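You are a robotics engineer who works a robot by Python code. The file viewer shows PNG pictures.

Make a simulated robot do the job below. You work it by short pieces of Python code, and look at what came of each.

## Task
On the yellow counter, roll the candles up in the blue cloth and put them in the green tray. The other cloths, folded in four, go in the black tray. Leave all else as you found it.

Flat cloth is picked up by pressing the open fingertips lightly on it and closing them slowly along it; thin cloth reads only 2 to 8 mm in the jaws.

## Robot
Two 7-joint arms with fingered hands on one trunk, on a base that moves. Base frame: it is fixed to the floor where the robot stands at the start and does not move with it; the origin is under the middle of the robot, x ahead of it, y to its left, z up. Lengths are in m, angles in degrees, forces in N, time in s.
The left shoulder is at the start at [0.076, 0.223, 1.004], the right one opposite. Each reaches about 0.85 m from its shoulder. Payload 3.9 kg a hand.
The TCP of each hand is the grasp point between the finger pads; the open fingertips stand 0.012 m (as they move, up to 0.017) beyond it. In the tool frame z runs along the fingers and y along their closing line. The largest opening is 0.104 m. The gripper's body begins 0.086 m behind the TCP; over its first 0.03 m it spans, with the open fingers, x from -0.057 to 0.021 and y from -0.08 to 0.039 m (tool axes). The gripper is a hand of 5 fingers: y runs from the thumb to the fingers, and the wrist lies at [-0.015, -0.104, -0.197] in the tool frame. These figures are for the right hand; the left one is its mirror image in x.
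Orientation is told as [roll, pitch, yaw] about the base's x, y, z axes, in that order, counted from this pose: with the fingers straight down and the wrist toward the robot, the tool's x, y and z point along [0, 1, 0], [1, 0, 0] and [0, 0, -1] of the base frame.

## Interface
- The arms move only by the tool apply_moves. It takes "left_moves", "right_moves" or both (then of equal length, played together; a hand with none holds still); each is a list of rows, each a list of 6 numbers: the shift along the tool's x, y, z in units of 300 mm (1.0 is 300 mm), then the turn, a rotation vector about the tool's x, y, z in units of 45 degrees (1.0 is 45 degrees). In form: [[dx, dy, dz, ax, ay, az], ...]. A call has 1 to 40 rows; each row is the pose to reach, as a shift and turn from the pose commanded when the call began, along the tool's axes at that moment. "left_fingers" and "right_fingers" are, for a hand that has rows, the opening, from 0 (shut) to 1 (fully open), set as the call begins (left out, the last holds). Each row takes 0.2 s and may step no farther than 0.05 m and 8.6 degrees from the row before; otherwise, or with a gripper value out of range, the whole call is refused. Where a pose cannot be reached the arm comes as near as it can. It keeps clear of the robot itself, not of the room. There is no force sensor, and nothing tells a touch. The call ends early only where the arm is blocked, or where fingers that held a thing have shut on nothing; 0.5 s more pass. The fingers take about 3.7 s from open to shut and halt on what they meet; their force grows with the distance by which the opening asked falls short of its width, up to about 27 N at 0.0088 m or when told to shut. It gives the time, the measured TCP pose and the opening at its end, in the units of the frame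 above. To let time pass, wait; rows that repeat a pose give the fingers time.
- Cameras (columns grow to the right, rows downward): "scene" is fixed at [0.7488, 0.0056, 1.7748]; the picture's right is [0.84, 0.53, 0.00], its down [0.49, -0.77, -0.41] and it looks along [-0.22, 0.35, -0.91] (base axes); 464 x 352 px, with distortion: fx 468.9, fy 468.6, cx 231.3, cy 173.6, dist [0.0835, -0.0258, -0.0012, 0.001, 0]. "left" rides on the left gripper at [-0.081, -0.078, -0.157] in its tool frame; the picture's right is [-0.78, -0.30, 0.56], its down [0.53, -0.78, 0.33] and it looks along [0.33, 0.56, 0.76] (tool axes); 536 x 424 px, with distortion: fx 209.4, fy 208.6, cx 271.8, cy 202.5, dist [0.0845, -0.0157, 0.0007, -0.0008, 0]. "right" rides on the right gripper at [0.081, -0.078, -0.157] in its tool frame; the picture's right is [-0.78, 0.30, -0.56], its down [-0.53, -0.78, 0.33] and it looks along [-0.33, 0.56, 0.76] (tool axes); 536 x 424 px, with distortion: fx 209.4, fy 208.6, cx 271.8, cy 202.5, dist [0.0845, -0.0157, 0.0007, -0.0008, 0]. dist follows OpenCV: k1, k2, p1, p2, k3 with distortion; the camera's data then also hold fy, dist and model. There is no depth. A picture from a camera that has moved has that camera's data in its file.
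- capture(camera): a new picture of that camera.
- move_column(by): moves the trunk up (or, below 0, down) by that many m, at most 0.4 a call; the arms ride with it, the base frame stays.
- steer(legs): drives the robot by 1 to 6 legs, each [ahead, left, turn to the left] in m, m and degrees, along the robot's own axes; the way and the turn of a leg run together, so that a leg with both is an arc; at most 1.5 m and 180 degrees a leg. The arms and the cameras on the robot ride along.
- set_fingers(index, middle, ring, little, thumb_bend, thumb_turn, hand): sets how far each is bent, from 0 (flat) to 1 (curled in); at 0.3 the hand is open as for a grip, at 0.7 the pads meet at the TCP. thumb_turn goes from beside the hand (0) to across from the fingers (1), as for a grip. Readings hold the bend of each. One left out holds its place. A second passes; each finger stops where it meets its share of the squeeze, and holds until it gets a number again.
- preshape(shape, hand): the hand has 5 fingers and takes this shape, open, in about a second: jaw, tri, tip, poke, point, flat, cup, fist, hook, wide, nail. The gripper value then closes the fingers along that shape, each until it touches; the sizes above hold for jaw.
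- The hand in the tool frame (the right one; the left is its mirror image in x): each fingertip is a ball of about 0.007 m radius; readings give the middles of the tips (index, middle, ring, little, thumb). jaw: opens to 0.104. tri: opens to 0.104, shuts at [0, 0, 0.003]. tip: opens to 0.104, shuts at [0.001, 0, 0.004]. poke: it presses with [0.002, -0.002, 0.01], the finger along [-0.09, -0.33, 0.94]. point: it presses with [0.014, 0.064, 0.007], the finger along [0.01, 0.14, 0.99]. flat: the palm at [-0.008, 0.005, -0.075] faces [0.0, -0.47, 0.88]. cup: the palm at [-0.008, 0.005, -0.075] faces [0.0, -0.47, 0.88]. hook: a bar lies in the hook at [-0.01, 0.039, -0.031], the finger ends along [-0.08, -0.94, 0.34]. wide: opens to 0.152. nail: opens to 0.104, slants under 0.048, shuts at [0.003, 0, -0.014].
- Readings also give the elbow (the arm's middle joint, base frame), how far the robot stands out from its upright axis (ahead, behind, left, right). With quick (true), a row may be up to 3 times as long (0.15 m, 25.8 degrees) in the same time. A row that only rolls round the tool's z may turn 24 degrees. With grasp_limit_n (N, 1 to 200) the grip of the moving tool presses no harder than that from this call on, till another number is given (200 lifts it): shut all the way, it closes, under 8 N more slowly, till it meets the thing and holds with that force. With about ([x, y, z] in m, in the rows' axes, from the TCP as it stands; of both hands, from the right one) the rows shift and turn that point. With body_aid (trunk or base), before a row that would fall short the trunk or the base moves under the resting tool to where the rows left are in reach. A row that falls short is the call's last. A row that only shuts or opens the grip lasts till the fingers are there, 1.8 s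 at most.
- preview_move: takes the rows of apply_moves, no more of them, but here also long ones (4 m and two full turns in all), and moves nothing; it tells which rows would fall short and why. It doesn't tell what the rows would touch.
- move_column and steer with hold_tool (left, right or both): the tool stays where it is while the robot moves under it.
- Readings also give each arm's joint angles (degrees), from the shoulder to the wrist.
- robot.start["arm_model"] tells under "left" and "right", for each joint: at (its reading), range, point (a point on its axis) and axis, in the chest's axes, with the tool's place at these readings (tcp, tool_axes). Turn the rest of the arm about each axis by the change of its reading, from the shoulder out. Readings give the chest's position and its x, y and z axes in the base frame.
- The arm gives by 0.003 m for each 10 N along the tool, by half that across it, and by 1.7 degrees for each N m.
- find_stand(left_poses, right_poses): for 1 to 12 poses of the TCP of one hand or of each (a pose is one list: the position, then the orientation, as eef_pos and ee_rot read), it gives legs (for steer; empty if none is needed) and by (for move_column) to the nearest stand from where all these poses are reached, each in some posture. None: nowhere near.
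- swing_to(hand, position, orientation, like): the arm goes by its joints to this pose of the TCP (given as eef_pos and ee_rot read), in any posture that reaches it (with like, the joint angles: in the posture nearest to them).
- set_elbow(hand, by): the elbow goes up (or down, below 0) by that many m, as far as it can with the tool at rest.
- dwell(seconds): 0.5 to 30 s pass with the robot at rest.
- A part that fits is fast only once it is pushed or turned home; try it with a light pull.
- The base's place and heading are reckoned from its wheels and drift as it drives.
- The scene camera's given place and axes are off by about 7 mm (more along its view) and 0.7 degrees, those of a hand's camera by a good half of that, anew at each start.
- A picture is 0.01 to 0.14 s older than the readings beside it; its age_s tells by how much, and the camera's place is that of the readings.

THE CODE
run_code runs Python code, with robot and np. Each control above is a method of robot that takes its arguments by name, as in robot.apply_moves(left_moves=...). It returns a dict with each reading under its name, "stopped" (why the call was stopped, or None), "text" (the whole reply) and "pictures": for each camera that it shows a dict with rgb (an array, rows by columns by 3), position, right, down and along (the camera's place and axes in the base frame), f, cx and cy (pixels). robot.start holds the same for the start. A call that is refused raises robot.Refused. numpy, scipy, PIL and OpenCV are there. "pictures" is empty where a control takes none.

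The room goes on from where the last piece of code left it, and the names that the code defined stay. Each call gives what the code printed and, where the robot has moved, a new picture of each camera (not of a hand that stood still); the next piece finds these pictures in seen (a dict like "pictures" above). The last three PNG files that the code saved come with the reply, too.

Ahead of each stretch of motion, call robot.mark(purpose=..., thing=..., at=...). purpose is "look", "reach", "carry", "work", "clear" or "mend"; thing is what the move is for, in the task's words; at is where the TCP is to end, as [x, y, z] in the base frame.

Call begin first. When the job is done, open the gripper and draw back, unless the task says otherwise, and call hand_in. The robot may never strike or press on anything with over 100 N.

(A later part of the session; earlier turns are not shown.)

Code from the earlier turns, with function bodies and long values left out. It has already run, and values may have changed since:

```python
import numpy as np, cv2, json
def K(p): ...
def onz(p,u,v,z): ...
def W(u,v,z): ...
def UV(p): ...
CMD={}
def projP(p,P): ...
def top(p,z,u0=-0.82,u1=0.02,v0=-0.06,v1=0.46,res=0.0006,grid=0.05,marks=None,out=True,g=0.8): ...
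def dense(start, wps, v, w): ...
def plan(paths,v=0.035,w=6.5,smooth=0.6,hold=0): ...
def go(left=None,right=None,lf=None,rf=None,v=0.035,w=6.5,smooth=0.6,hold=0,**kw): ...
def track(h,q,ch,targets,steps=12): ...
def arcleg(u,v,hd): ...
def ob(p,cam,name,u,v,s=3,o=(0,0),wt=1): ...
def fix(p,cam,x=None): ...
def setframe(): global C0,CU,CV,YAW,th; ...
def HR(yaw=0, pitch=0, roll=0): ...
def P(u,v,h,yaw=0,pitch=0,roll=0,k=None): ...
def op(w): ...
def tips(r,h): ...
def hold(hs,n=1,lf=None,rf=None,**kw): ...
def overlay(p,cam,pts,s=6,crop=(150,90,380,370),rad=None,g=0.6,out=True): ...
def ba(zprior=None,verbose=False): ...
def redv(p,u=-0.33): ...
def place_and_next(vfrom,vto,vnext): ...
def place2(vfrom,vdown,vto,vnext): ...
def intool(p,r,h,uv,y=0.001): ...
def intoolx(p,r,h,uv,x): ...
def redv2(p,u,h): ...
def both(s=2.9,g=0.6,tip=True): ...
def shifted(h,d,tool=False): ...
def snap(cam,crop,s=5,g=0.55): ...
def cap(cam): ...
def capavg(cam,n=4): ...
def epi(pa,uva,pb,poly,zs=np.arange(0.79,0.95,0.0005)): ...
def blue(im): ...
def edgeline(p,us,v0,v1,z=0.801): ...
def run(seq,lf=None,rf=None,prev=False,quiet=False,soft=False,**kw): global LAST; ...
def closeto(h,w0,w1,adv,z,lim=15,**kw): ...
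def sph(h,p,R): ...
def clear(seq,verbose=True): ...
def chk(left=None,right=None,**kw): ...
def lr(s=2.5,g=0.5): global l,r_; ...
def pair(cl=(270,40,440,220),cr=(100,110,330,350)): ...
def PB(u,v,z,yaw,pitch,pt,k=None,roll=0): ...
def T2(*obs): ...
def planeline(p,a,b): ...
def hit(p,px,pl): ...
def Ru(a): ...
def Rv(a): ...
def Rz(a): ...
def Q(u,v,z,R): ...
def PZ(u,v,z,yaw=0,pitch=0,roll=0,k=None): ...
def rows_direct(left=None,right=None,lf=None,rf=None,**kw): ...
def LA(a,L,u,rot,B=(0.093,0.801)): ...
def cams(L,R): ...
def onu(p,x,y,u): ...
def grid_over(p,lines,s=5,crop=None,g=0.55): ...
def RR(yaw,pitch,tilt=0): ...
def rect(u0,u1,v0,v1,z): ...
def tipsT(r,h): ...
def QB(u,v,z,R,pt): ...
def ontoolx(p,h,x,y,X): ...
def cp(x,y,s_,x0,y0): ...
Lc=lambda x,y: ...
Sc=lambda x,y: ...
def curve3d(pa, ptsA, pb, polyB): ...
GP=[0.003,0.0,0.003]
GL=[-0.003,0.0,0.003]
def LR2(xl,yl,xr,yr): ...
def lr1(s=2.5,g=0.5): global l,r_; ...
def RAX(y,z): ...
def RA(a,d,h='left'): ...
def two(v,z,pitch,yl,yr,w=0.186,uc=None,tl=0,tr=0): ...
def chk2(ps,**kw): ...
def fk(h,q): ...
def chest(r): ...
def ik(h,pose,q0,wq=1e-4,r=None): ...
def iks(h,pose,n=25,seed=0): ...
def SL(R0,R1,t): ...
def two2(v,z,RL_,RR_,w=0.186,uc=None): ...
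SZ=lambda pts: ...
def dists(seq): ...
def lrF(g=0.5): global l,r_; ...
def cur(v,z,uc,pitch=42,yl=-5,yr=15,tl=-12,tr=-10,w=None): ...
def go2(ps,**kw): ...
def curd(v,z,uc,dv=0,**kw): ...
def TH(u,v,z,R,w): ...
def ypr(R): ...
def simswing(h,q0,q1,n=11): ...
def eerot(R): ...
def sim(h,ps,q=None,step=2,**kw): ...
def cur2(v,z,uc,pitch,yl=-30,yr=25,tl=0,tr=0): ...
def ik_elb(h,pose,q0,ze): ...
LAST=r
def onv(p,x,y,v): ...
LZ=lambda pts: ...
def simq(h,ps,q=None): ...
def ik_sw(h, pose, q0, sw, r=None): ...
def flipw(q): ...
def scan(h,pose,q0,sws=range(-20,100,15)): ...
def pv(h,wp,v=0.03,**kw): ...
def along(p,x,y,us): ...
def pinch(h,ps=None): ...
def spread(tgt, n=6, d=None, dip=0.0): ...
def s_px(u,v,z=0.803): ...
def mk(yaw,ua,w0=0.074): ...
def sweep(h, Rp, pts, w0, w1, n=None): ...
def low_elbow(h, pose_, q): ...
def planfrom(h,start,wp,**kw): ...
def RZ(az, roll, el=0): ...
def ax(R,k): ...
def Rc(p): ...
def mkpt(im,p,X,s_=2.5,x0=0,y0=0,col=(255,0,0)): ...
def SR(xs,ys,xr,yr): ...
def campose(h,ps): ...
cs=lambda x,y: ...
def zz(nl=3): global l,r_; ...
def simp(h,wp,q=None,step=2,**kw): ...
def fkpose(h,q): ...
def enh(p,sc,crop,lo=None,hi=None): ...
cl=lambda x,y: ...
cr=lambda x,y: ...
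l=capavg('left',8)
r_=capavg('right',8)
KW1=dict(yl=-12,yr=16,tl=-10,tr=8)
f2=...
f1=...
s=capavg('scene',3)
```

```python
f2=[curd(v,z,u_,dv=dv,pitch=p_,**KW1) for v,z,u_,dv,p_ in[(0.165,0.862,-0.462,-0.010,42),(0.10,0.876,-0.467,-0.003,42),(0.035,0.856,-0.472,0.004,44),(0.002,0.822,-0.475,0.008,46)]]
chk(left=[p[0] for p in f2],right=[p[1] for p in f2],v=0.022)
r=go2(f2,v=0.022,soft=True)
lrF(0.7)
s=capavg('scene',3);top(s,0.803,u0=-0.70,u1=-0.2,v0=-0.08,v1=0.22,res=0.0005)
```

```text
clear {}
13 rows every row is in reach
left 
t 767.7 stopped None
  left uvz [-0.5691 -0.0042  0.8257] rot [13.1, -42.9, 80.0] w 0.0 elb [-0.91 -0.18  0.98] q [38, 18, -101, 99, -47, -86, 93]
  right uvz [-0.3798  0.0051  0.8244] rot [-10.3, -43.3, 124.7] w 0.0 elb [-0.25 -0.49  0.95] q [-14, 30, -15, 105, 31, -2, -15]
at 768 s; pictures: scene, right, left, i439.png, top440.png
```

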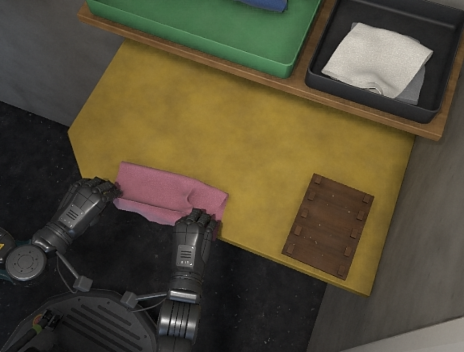

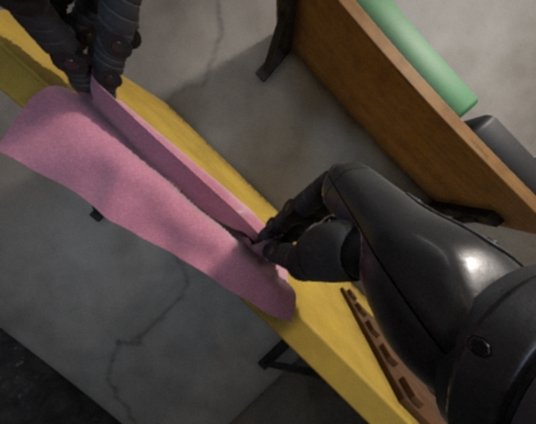

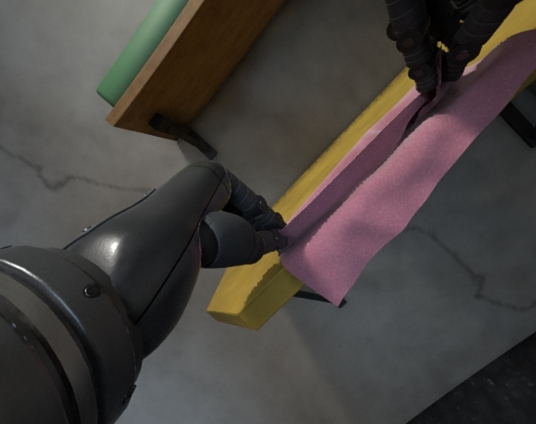

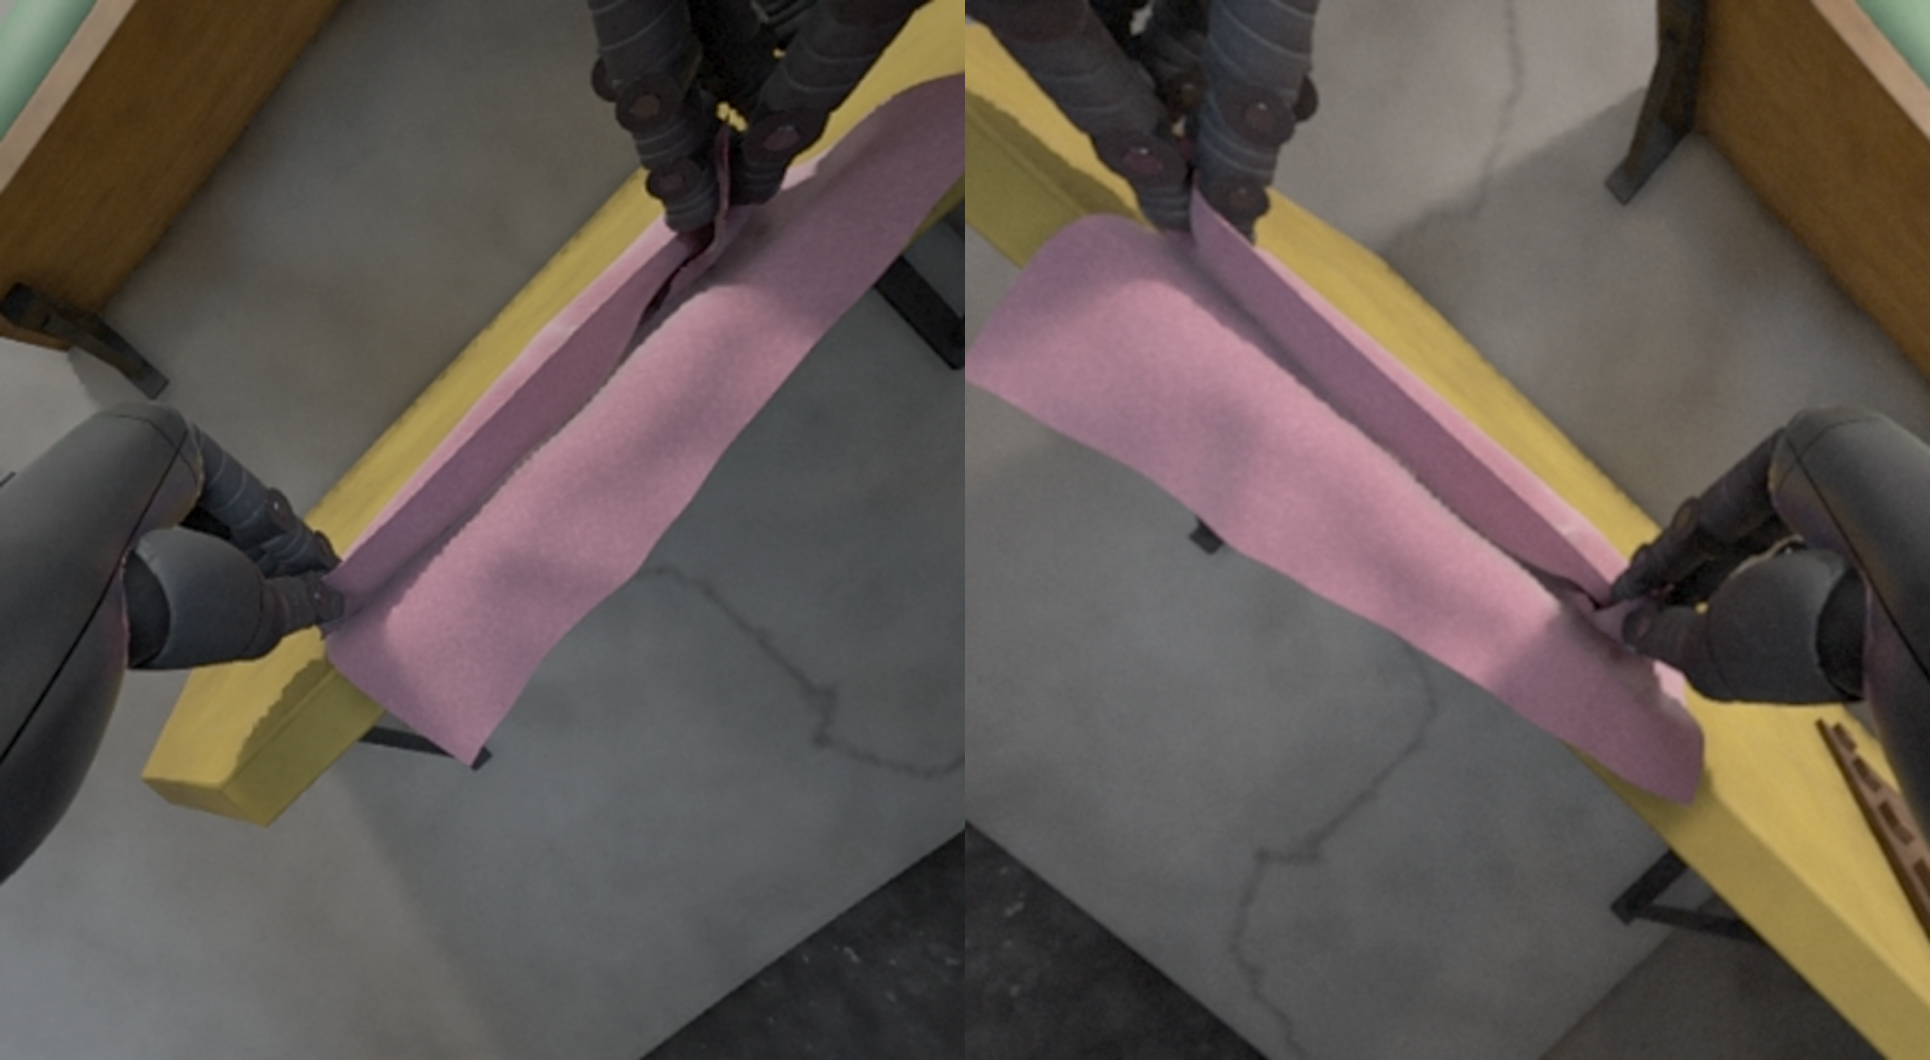

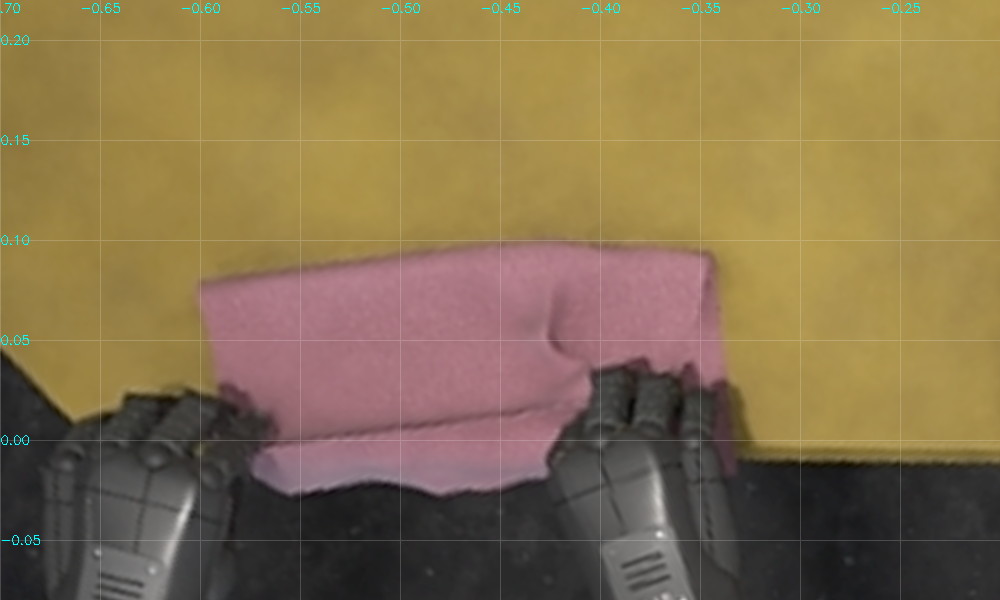

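```python
print('BL',onv(l,*cp(474,768,2.5,150,0),-0.018),'BR',onv(r_,*cp(1692-965,805,2.5,0,0),-0.015))
f3=[curd(0.006,0.832,-0.462,dv=-0.012,pitch=46,**KW1),curd(-0.006,0.824,-0.452,dv=-0.026,pitch=46,**KW1)]
chk(left=[p[0] for p in f3],right=[p[1] for p in f3],v=0.012)
r=go2(f3,v=0.012,soft=True)
lrF(0.7)
s=capavg('scene',3);top(s,0.803,u0=-0.70,u1=-0.2,v0=-0.08,v1=0.22,res=0.0005)
```

```text
BL [-0.5712 -0.018   0.7478] BR [-0.3274 -0.015   0.791 ]
clear {}
6 rows every row is in reach
left 
t 769.1 stopped None
  left uvz [-0.546   0.0044  0.8273] rot [13.2, -42.9, 80.1] w 0.0 elb [-0.89 -0.18  0.98] q [38, 14, -99, 96, -46, -85, 92]
  right uvz [-0.3564 -0.02    0.8268] rot [-10.3, -43.4, 124.7] w 0.0 elb [-0.23 -0.51  0.97] q [-19, 35, -13, 108, 32, 2, -13]
at 770 s; pictures: scene, right, left, i441.png, top442.png
```

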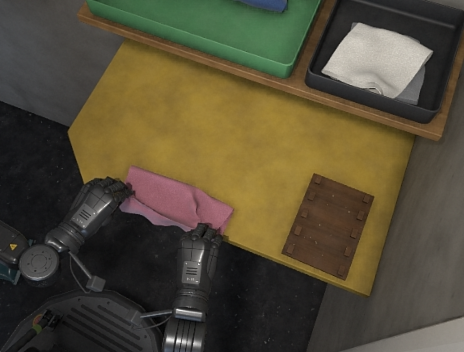

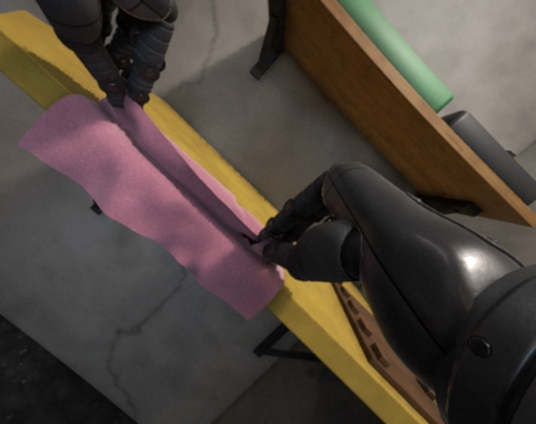

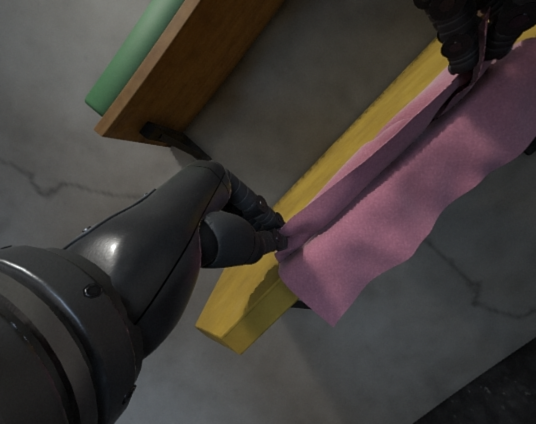

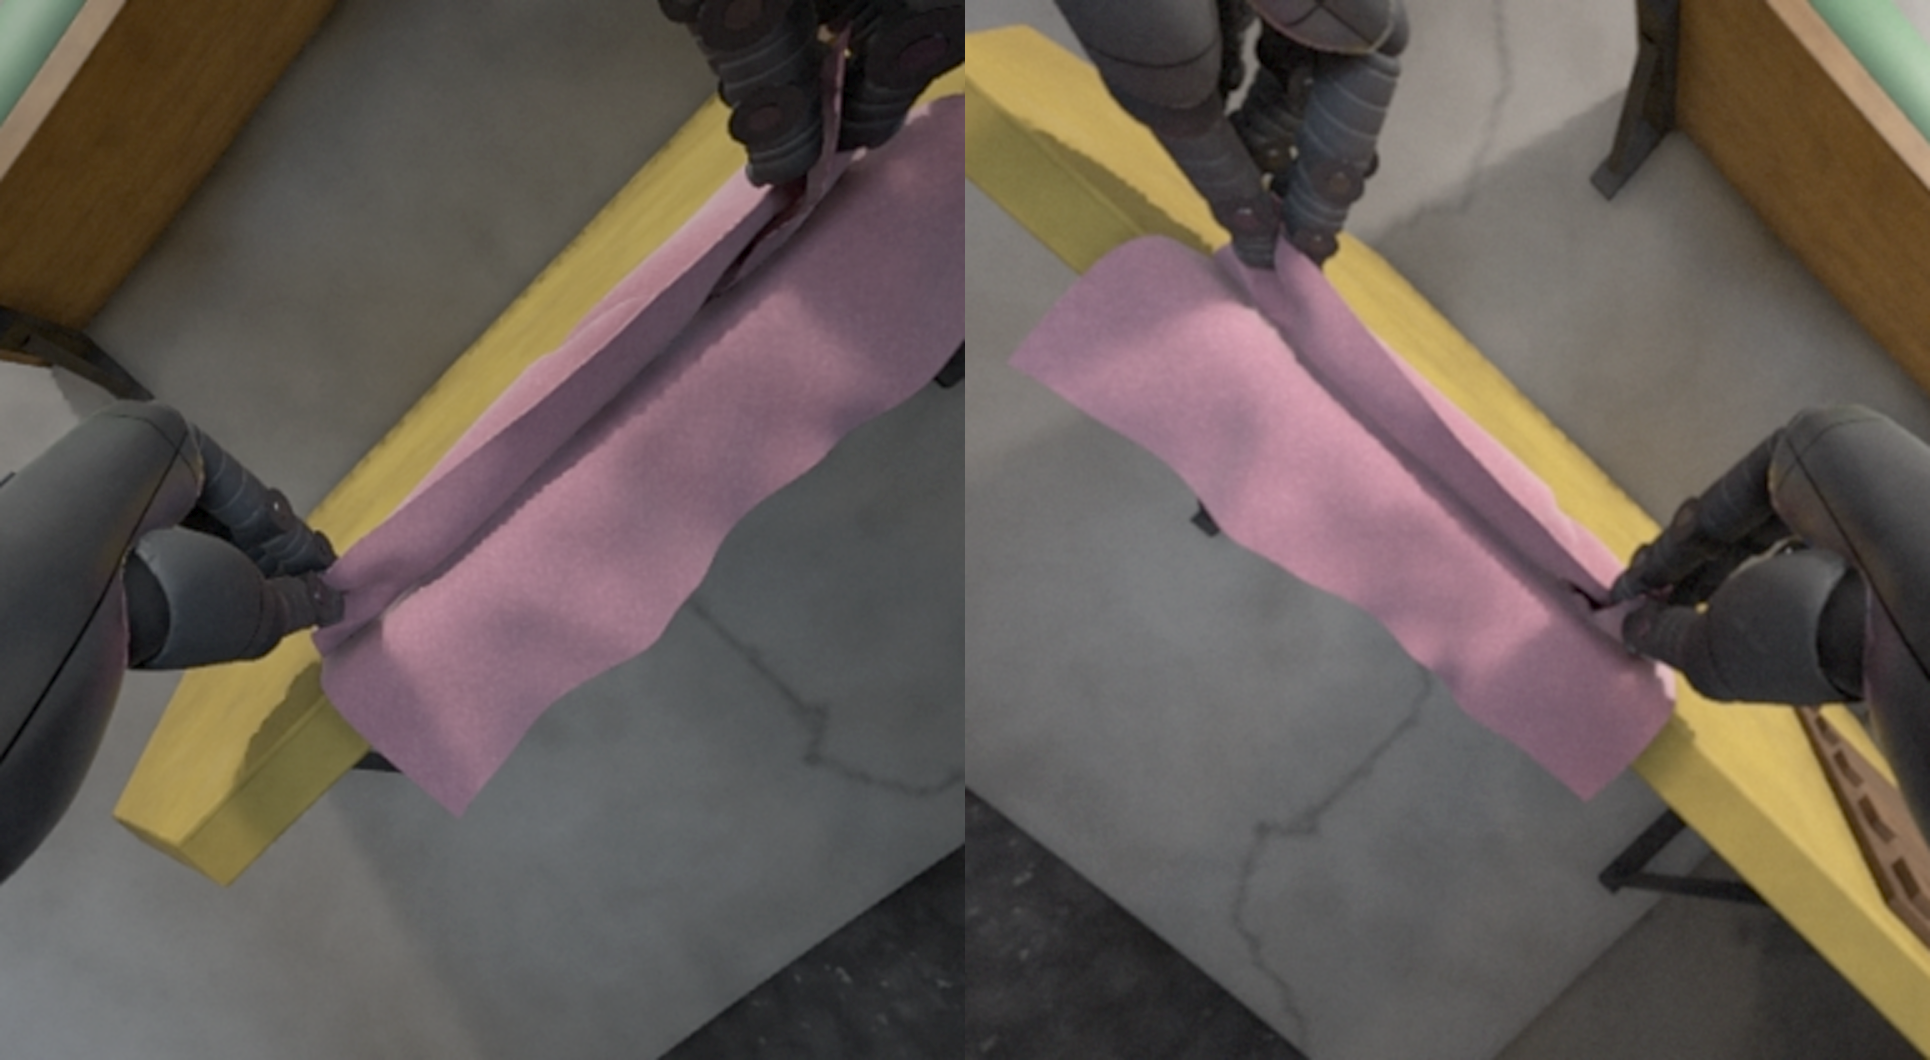

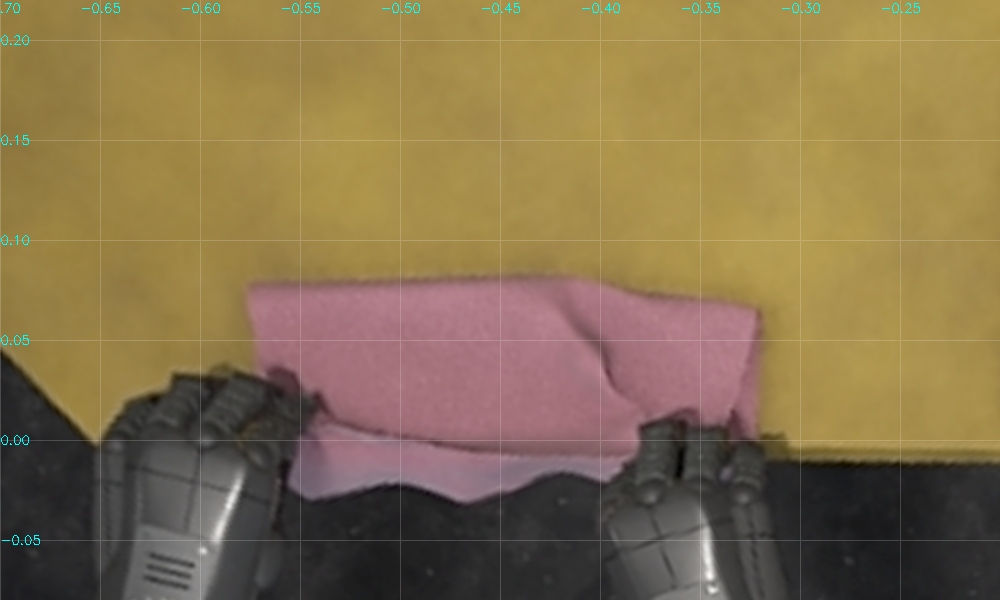

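```python
f1=[curd(v,z,u_,dv=dv,pitch=p_,**KW1) for v,z,u_,dv,p_ in[(0.025,0.855,-0.454,-0.022,44),(0.11,0.862,-0.458,-0.016,42),(0.198,0.838,-0.46,-0.012,42)]]
chk(left=[p[0] for p in f1],right=[p[1] for p in f1],v=0.026)
r=go2(f1,v=0.026,soft=True)
s=capavg('scene',3);top(s,0.803,u0=-0.70,u1=-0.2,v0=-0.08,v1=0.26,res=0.0005)
```

```text
clear {('left', 'counter'): (0.031, 9, 9), ('right', 'counter'): (0.031, 9, 9)}
11 rows every row is in reach
left 
t 773.1 stopped None
  left uvz [-0.5549  0.2016  0.8406] rot [12.7, -39.3, 81.1] w 0.0 elb [-0.86 -0.12  1.03] q [52, 10, -89, 68, -31, -57, 94]
  right uvz [-0.3644  0.1909  0.8407] rot [-9.7, -39.6, 123.8] w 0.0 elb [-0.24 -0.3   0.97] q [24, 28, -31, 75, 41, -7, -14]
at 773 s; pictures: scene, right, left, top443.png
```

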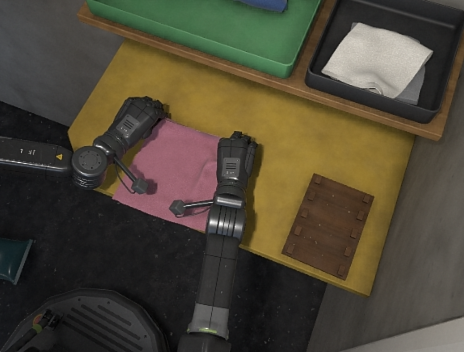

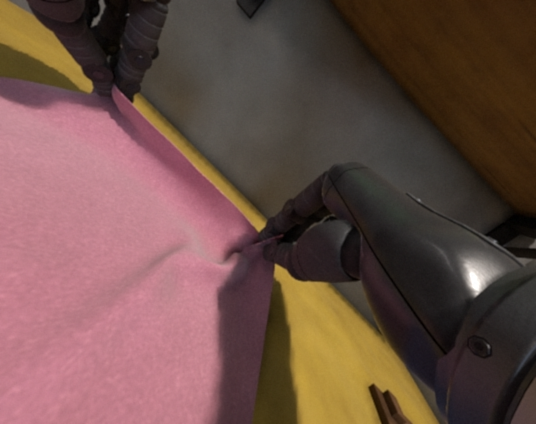

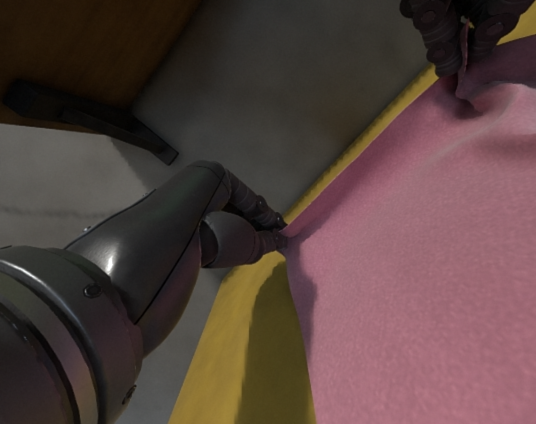

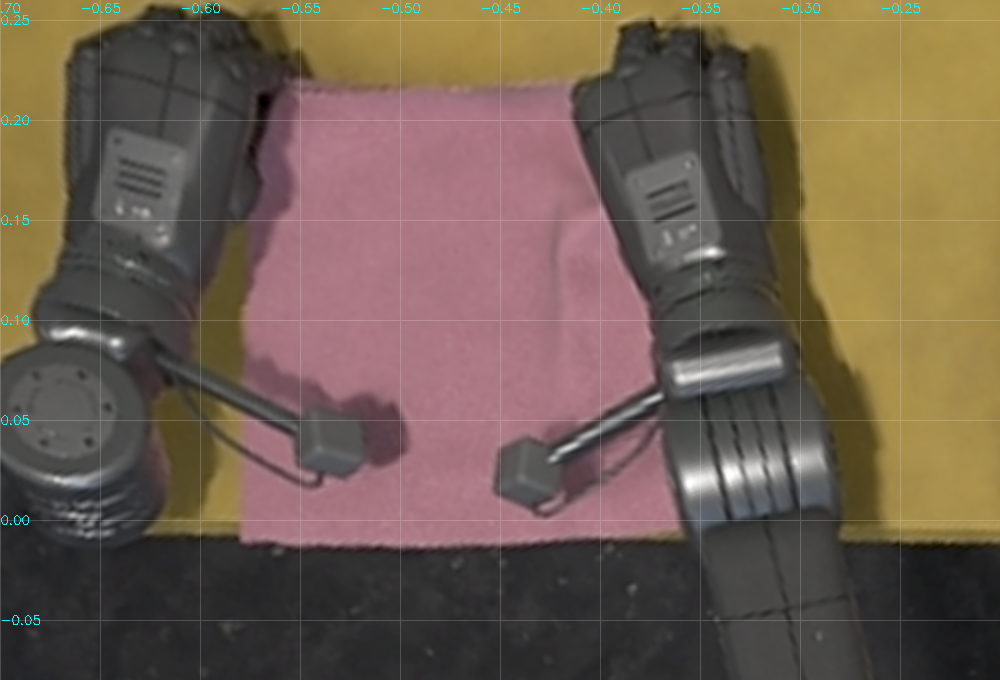

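```python
f2=[curd(v,z,u_,dv=dv,pitch=p_,**KW1) for v,z,u_,dv,p_ in[(0.176,0.866,-0.46,-0.014,42),(0.105,0.886,-0.46,-0.018,42),(0.04,0.864,-0.461,-0.022,44),(0.008,0.836,-0.462,-0.024,46)]]
chk(left=[p[0] for p in f2],right=[p[1] for p in f2],v=0.022)
r=go2(f2,v=0.022,soft=True)
lrF(0.7)
s=capavg('scene',3);top(s,0.803,u0=-0.70,u1=-0.2,v0=-0.08,v1=0.22,res=0.0005)
```

```text
clear {}
13 rows every row is in reach
left 
t 776.5 stopped None
  left uvz [-0.5564  0.0176  0.8394] rot [13.3, -42.9, 80.1] w 0.0 elb [-0.9  -0.17  0.99] q [40, 16, -99, 98, -44, -84, 91]
  right uvz [-0.3671 -0.0049  0.8392] rot [-10.3, -43.5, 124.6] w 0.0 elb [-0.24 -0.5   0.96] q [-16, 32, -13, 108, 29, -2, -11]
at 776 s; pictures: scene, right, left, i444.png, top445.png
```

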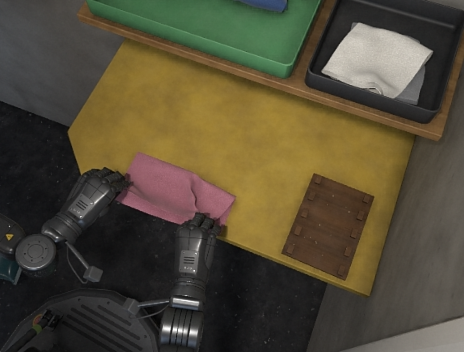

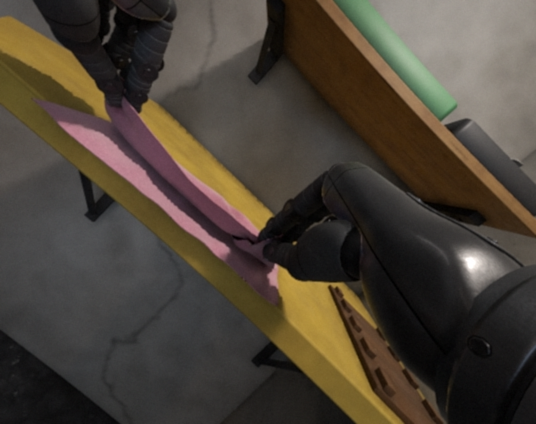

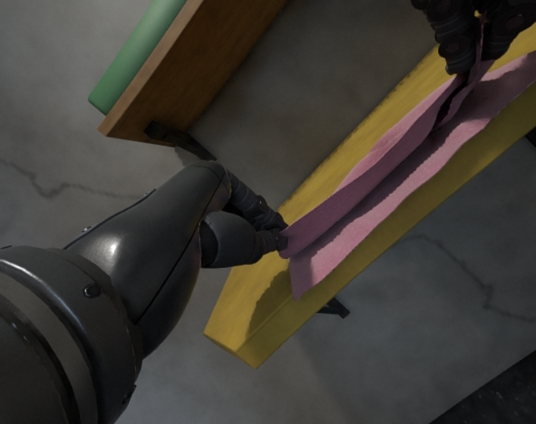

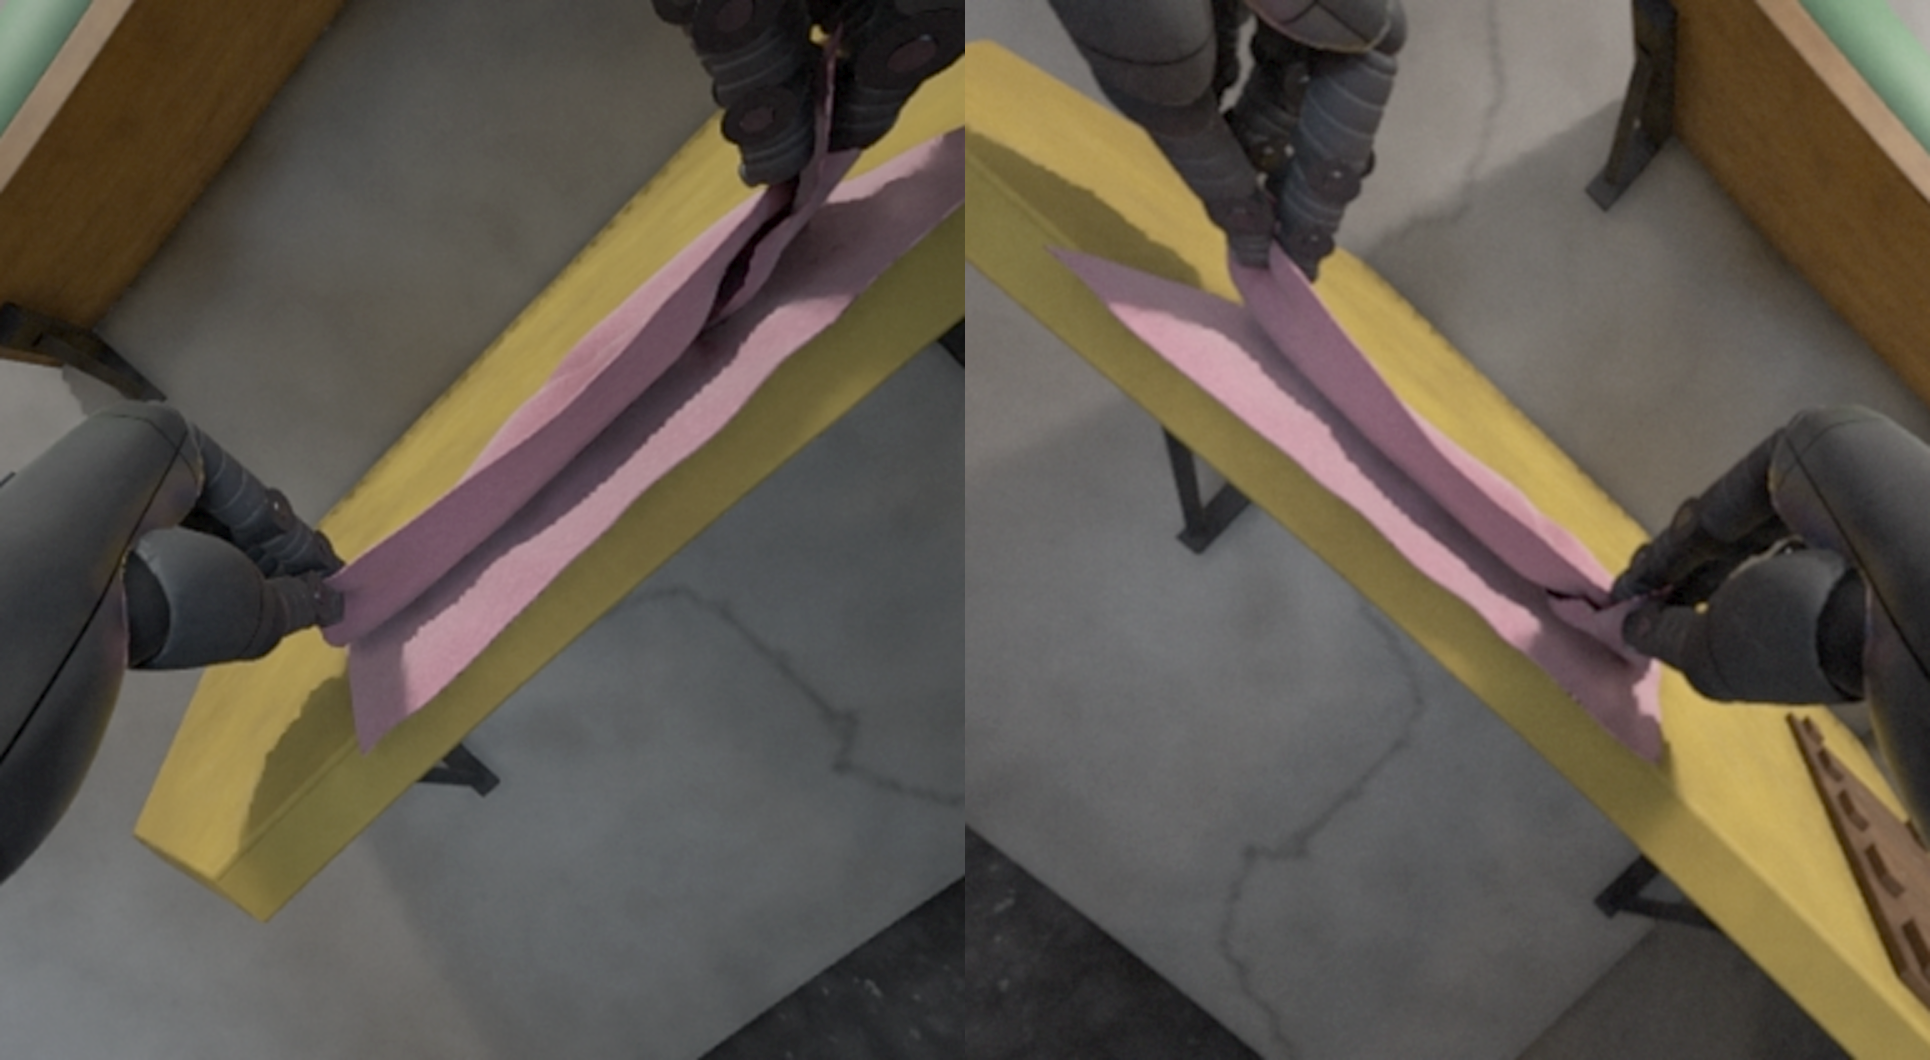

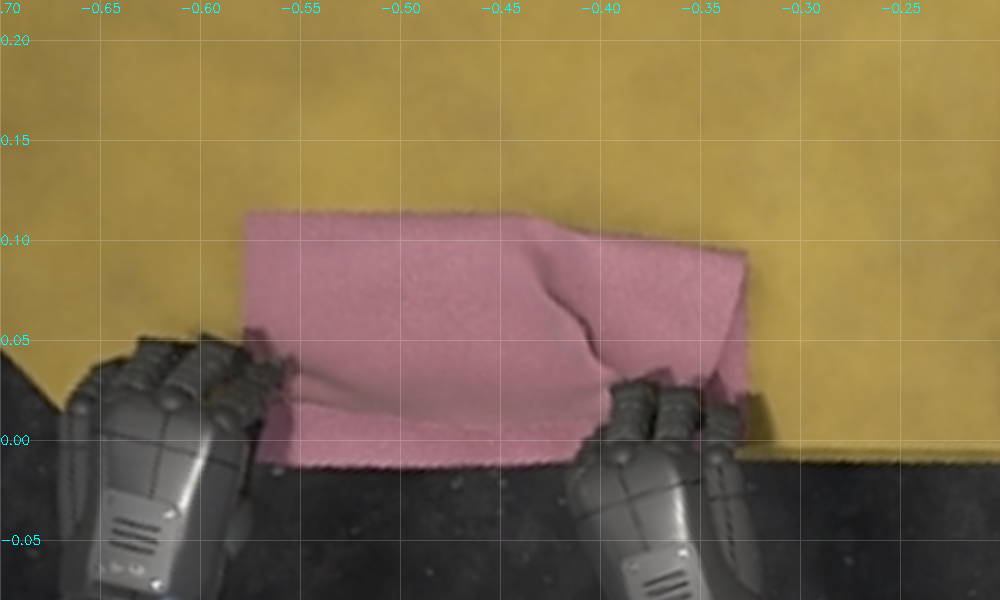

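```python
print('BL',LR2(365,755,1048,245),'BR',onz(r_,*cp(1662-965,762,2.5,0,0),0.802),UV(onz(r_,*cp(1662-965,762,2.5,0,0),0.802)))
print([UV(t).round(4) for t in tips(LAST,'left')],pinch('left'))
print([UV(t).round(4) for t in tips(LAST,'right')],pinch('right'))
```

```text
BL (array([-0.5726, -0.0172,  0.8013]), [0.0016, 0.0016]) BR [0.555  0.2245 0.802 ] [-0.3248 -0.0094  0.802 ]
[array([-0.5474,  0.0241,  0.8386]), array([-0.5645,  0.0222,  0.8384]), array([-0.5825,  0.0233,  0.8438]), array([-0.5966,  0.0196,  0.8567]), array([-0.5558,  0.0184,  0.8357])] [-0.554  0.02   0.836]
[array([-0.3759, -0.0005,  0.8367]), array([-0.3583,  0.0047,  0.8405]), array([-0.3407,  0.0032,  0.8426]), array([-0.3261,  0.0003,  0.8546]), array([-0.3633, -0.0055,  0.8339])] [-0.37  -0.004  0.836]
at 776 s; pictures: none, as the robot has not moved
```

```python
robot.mark(purpose='work',thing='pink cloth (first fold)',at=list(map(float,W(-0.555,-0.009,0.812))))
RLf,RRf=CMD['left'][1],CMD['right'][1]
Lw=[QB(-0.555,0.014,0.818,RLf,GL),QB(-0.555,0.013,0.808,RLf,GL),QB(-0.555,0.011,0.808,RLf,GL),QB(-0.555,-0.005,0.808,RLf,GL),QB(-0.555,-0.009,0.811,RLf,GL)]
Rw=[QB(-0.371,-0.004,0.825,RRf,GP),QB(-0.371,-0.004,0.82,RRf,GP),QB(-0.371,-0.0045,0.819,RRf,GP),QB(-0.371,-0.009,0.816,RRf,GP),QB(-0.371,-0.010,0.815,RRf,GP)]
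chk(Lw,Rw,v=0.008,smooth=0.3)
r=go(Lw,Rw,v=0.008,smooth=0.3,soft=True)
lrF(0.7)
s=capavg('scene',3);top(s,0.803,u0=-0.70,u1=-0.2,v0=-0.08,v1=0.22,res=0.0005)
```

```text
clear {('left', 'counter'): (0.026, 3, 9)}
9 rows every row is in reach
left 
t 778.5 stopped None
  left uvz [-0.5573 -0.0112  0.8142] rot [13.4, -43.1, 80.1] w 0.0 elb [-0.89 -0.18  0.98] q [37, 15, -101, 96, -48, -86, 94]
  right uvz [-0.3677 -0.0113  0.8177] rot [-10.3, -43.4, 124.6] w 0.0 elb [-0.24 -0.5   0.96] q [-17, 32, -14, 105, 28, 2, -11]
at 779 s; pictures: scene, right, left, i446.png, top447.png
```

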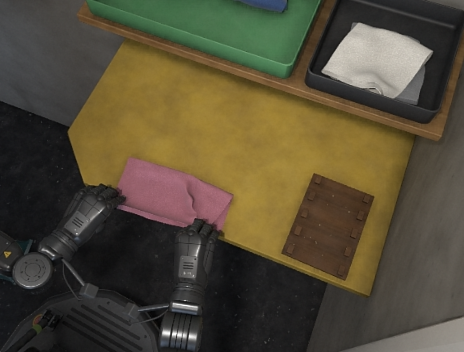

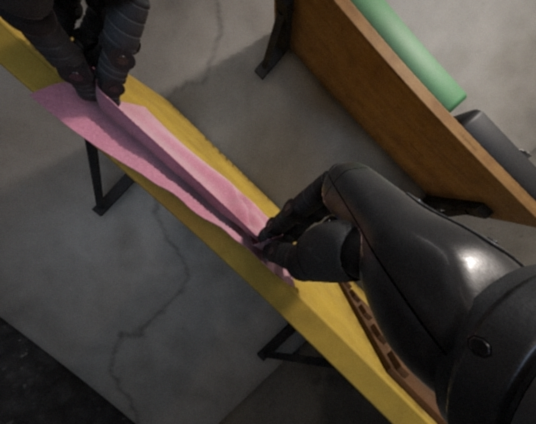

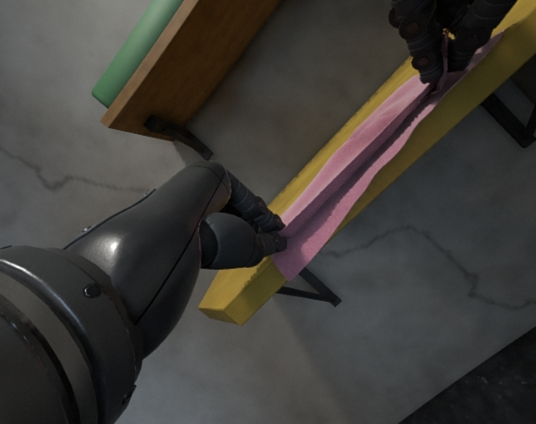

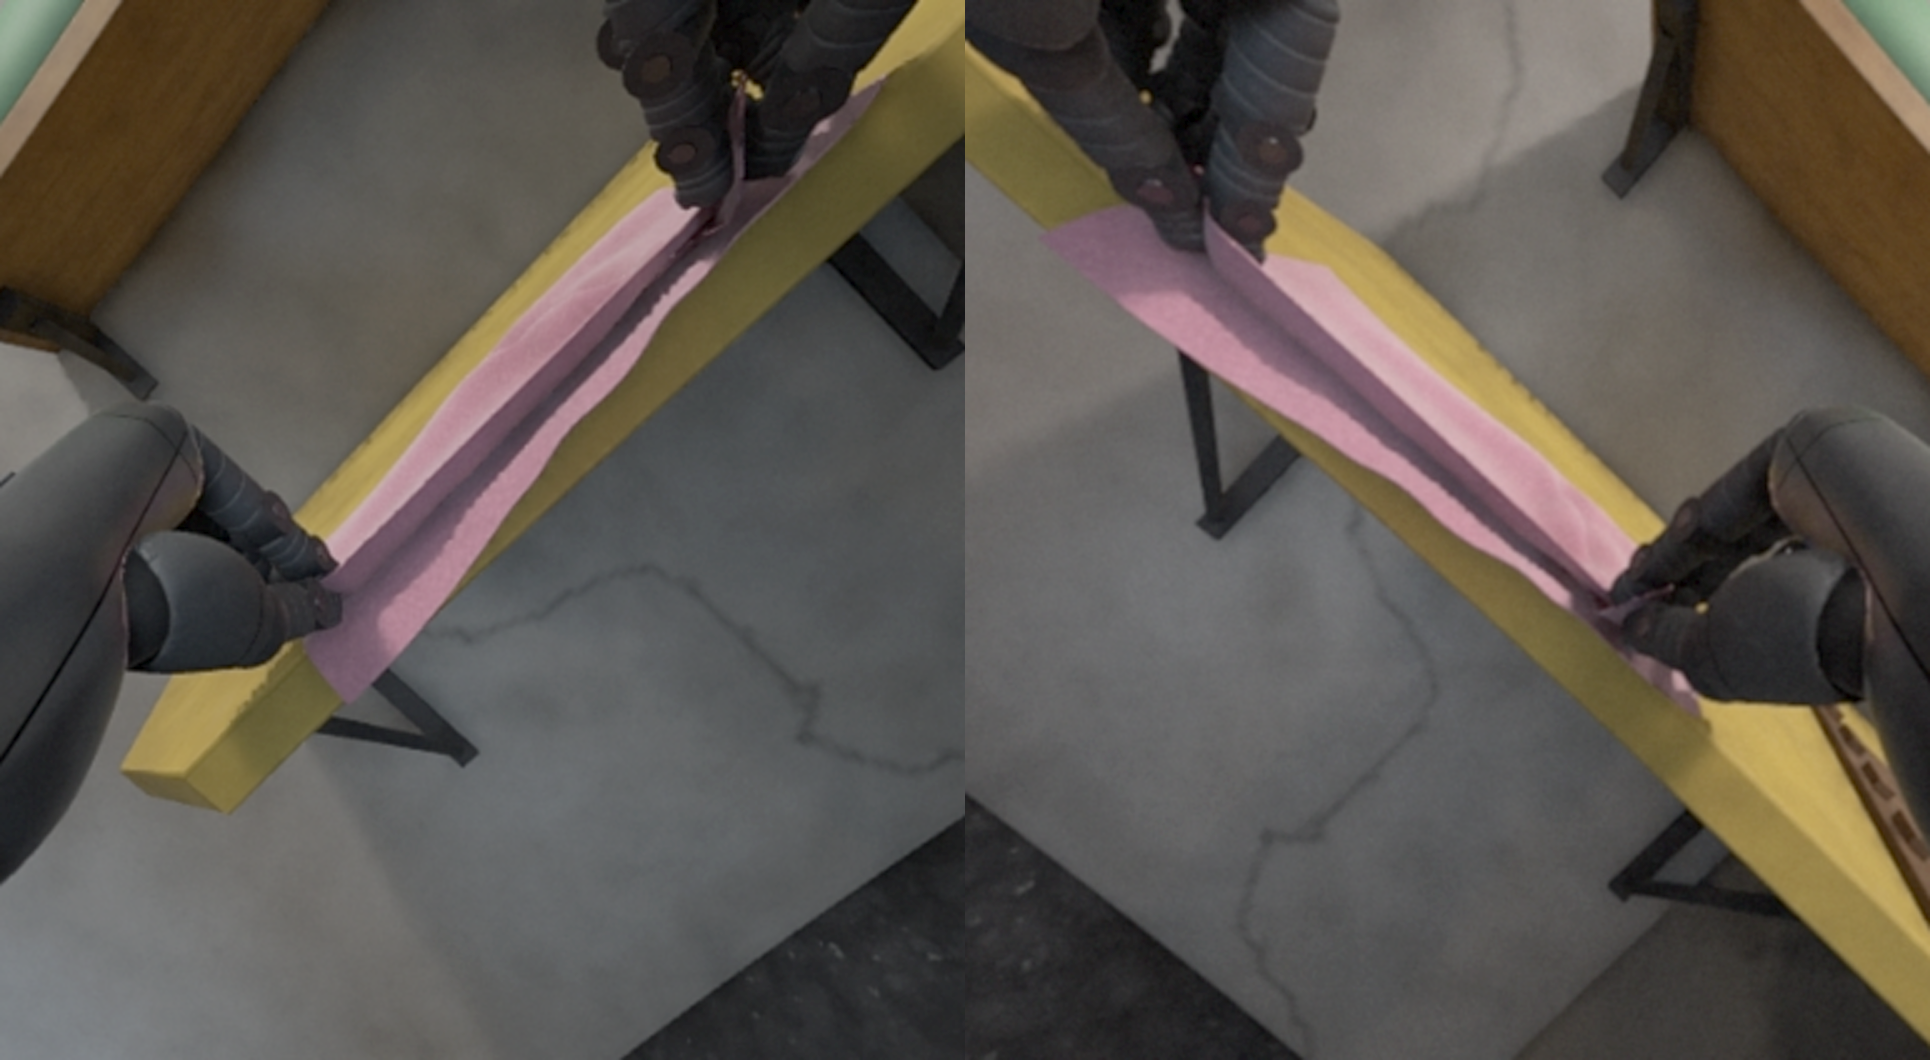

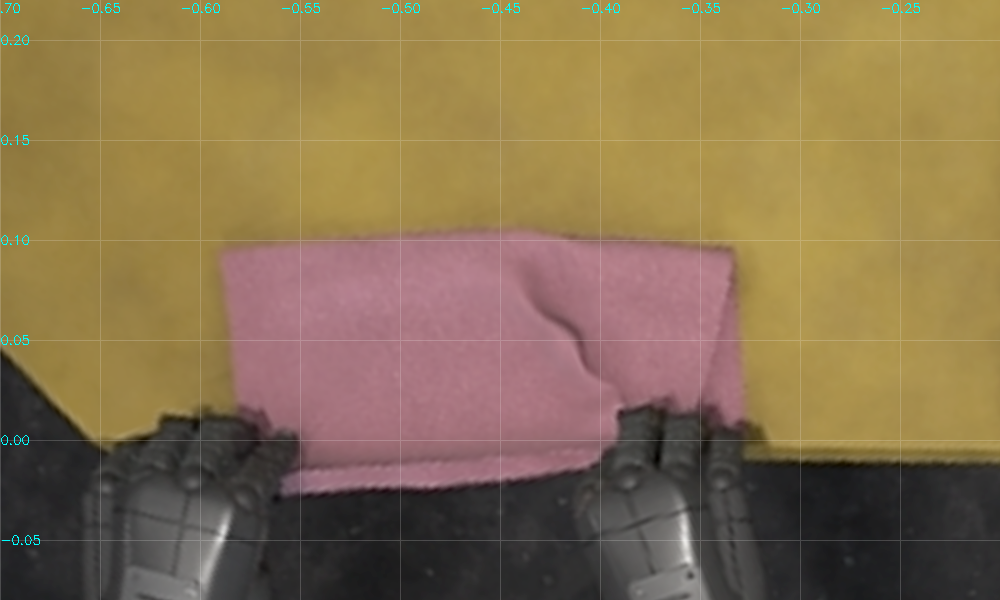

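```python
print('BL',LR2(348,705,1040,238))
Rw=[QB(-0.350,-0.006,0.816,RRf,GP)]
r=go(right=Rw,v=0.006,smooth=0.3,soft=True,grasp_limit_n=10)
lrF(0.7)
s=capavg('scene',3);top(s,0.803,u0=-0.70,u1=-0.2,v0=-0.08,v1=0.22,res=0.0005)
```

```text
BL (array([-0.5712, -0.0292,  0.7832]), [0.002, 0.002])
t 780.4 stopped None
  left uvz [-0.5572 -0.0111  0.8141] rot [13.4, -43.1, 80.1] w 0.0 elb [-0.89 -0.18  0.98] q [37, 15, -101, 96, -48, -86, 94]
  right uvz [-0.3476 -0.0066  0.8187] rot [-10.3, -43.5, 124.7] w 0.0 elb [-0.22 -0.49  0.97] q [-16, 36, -15, 104, 30, 4, -9]
at 780 s; pictures: scene, right, i448.png, top449.png
```

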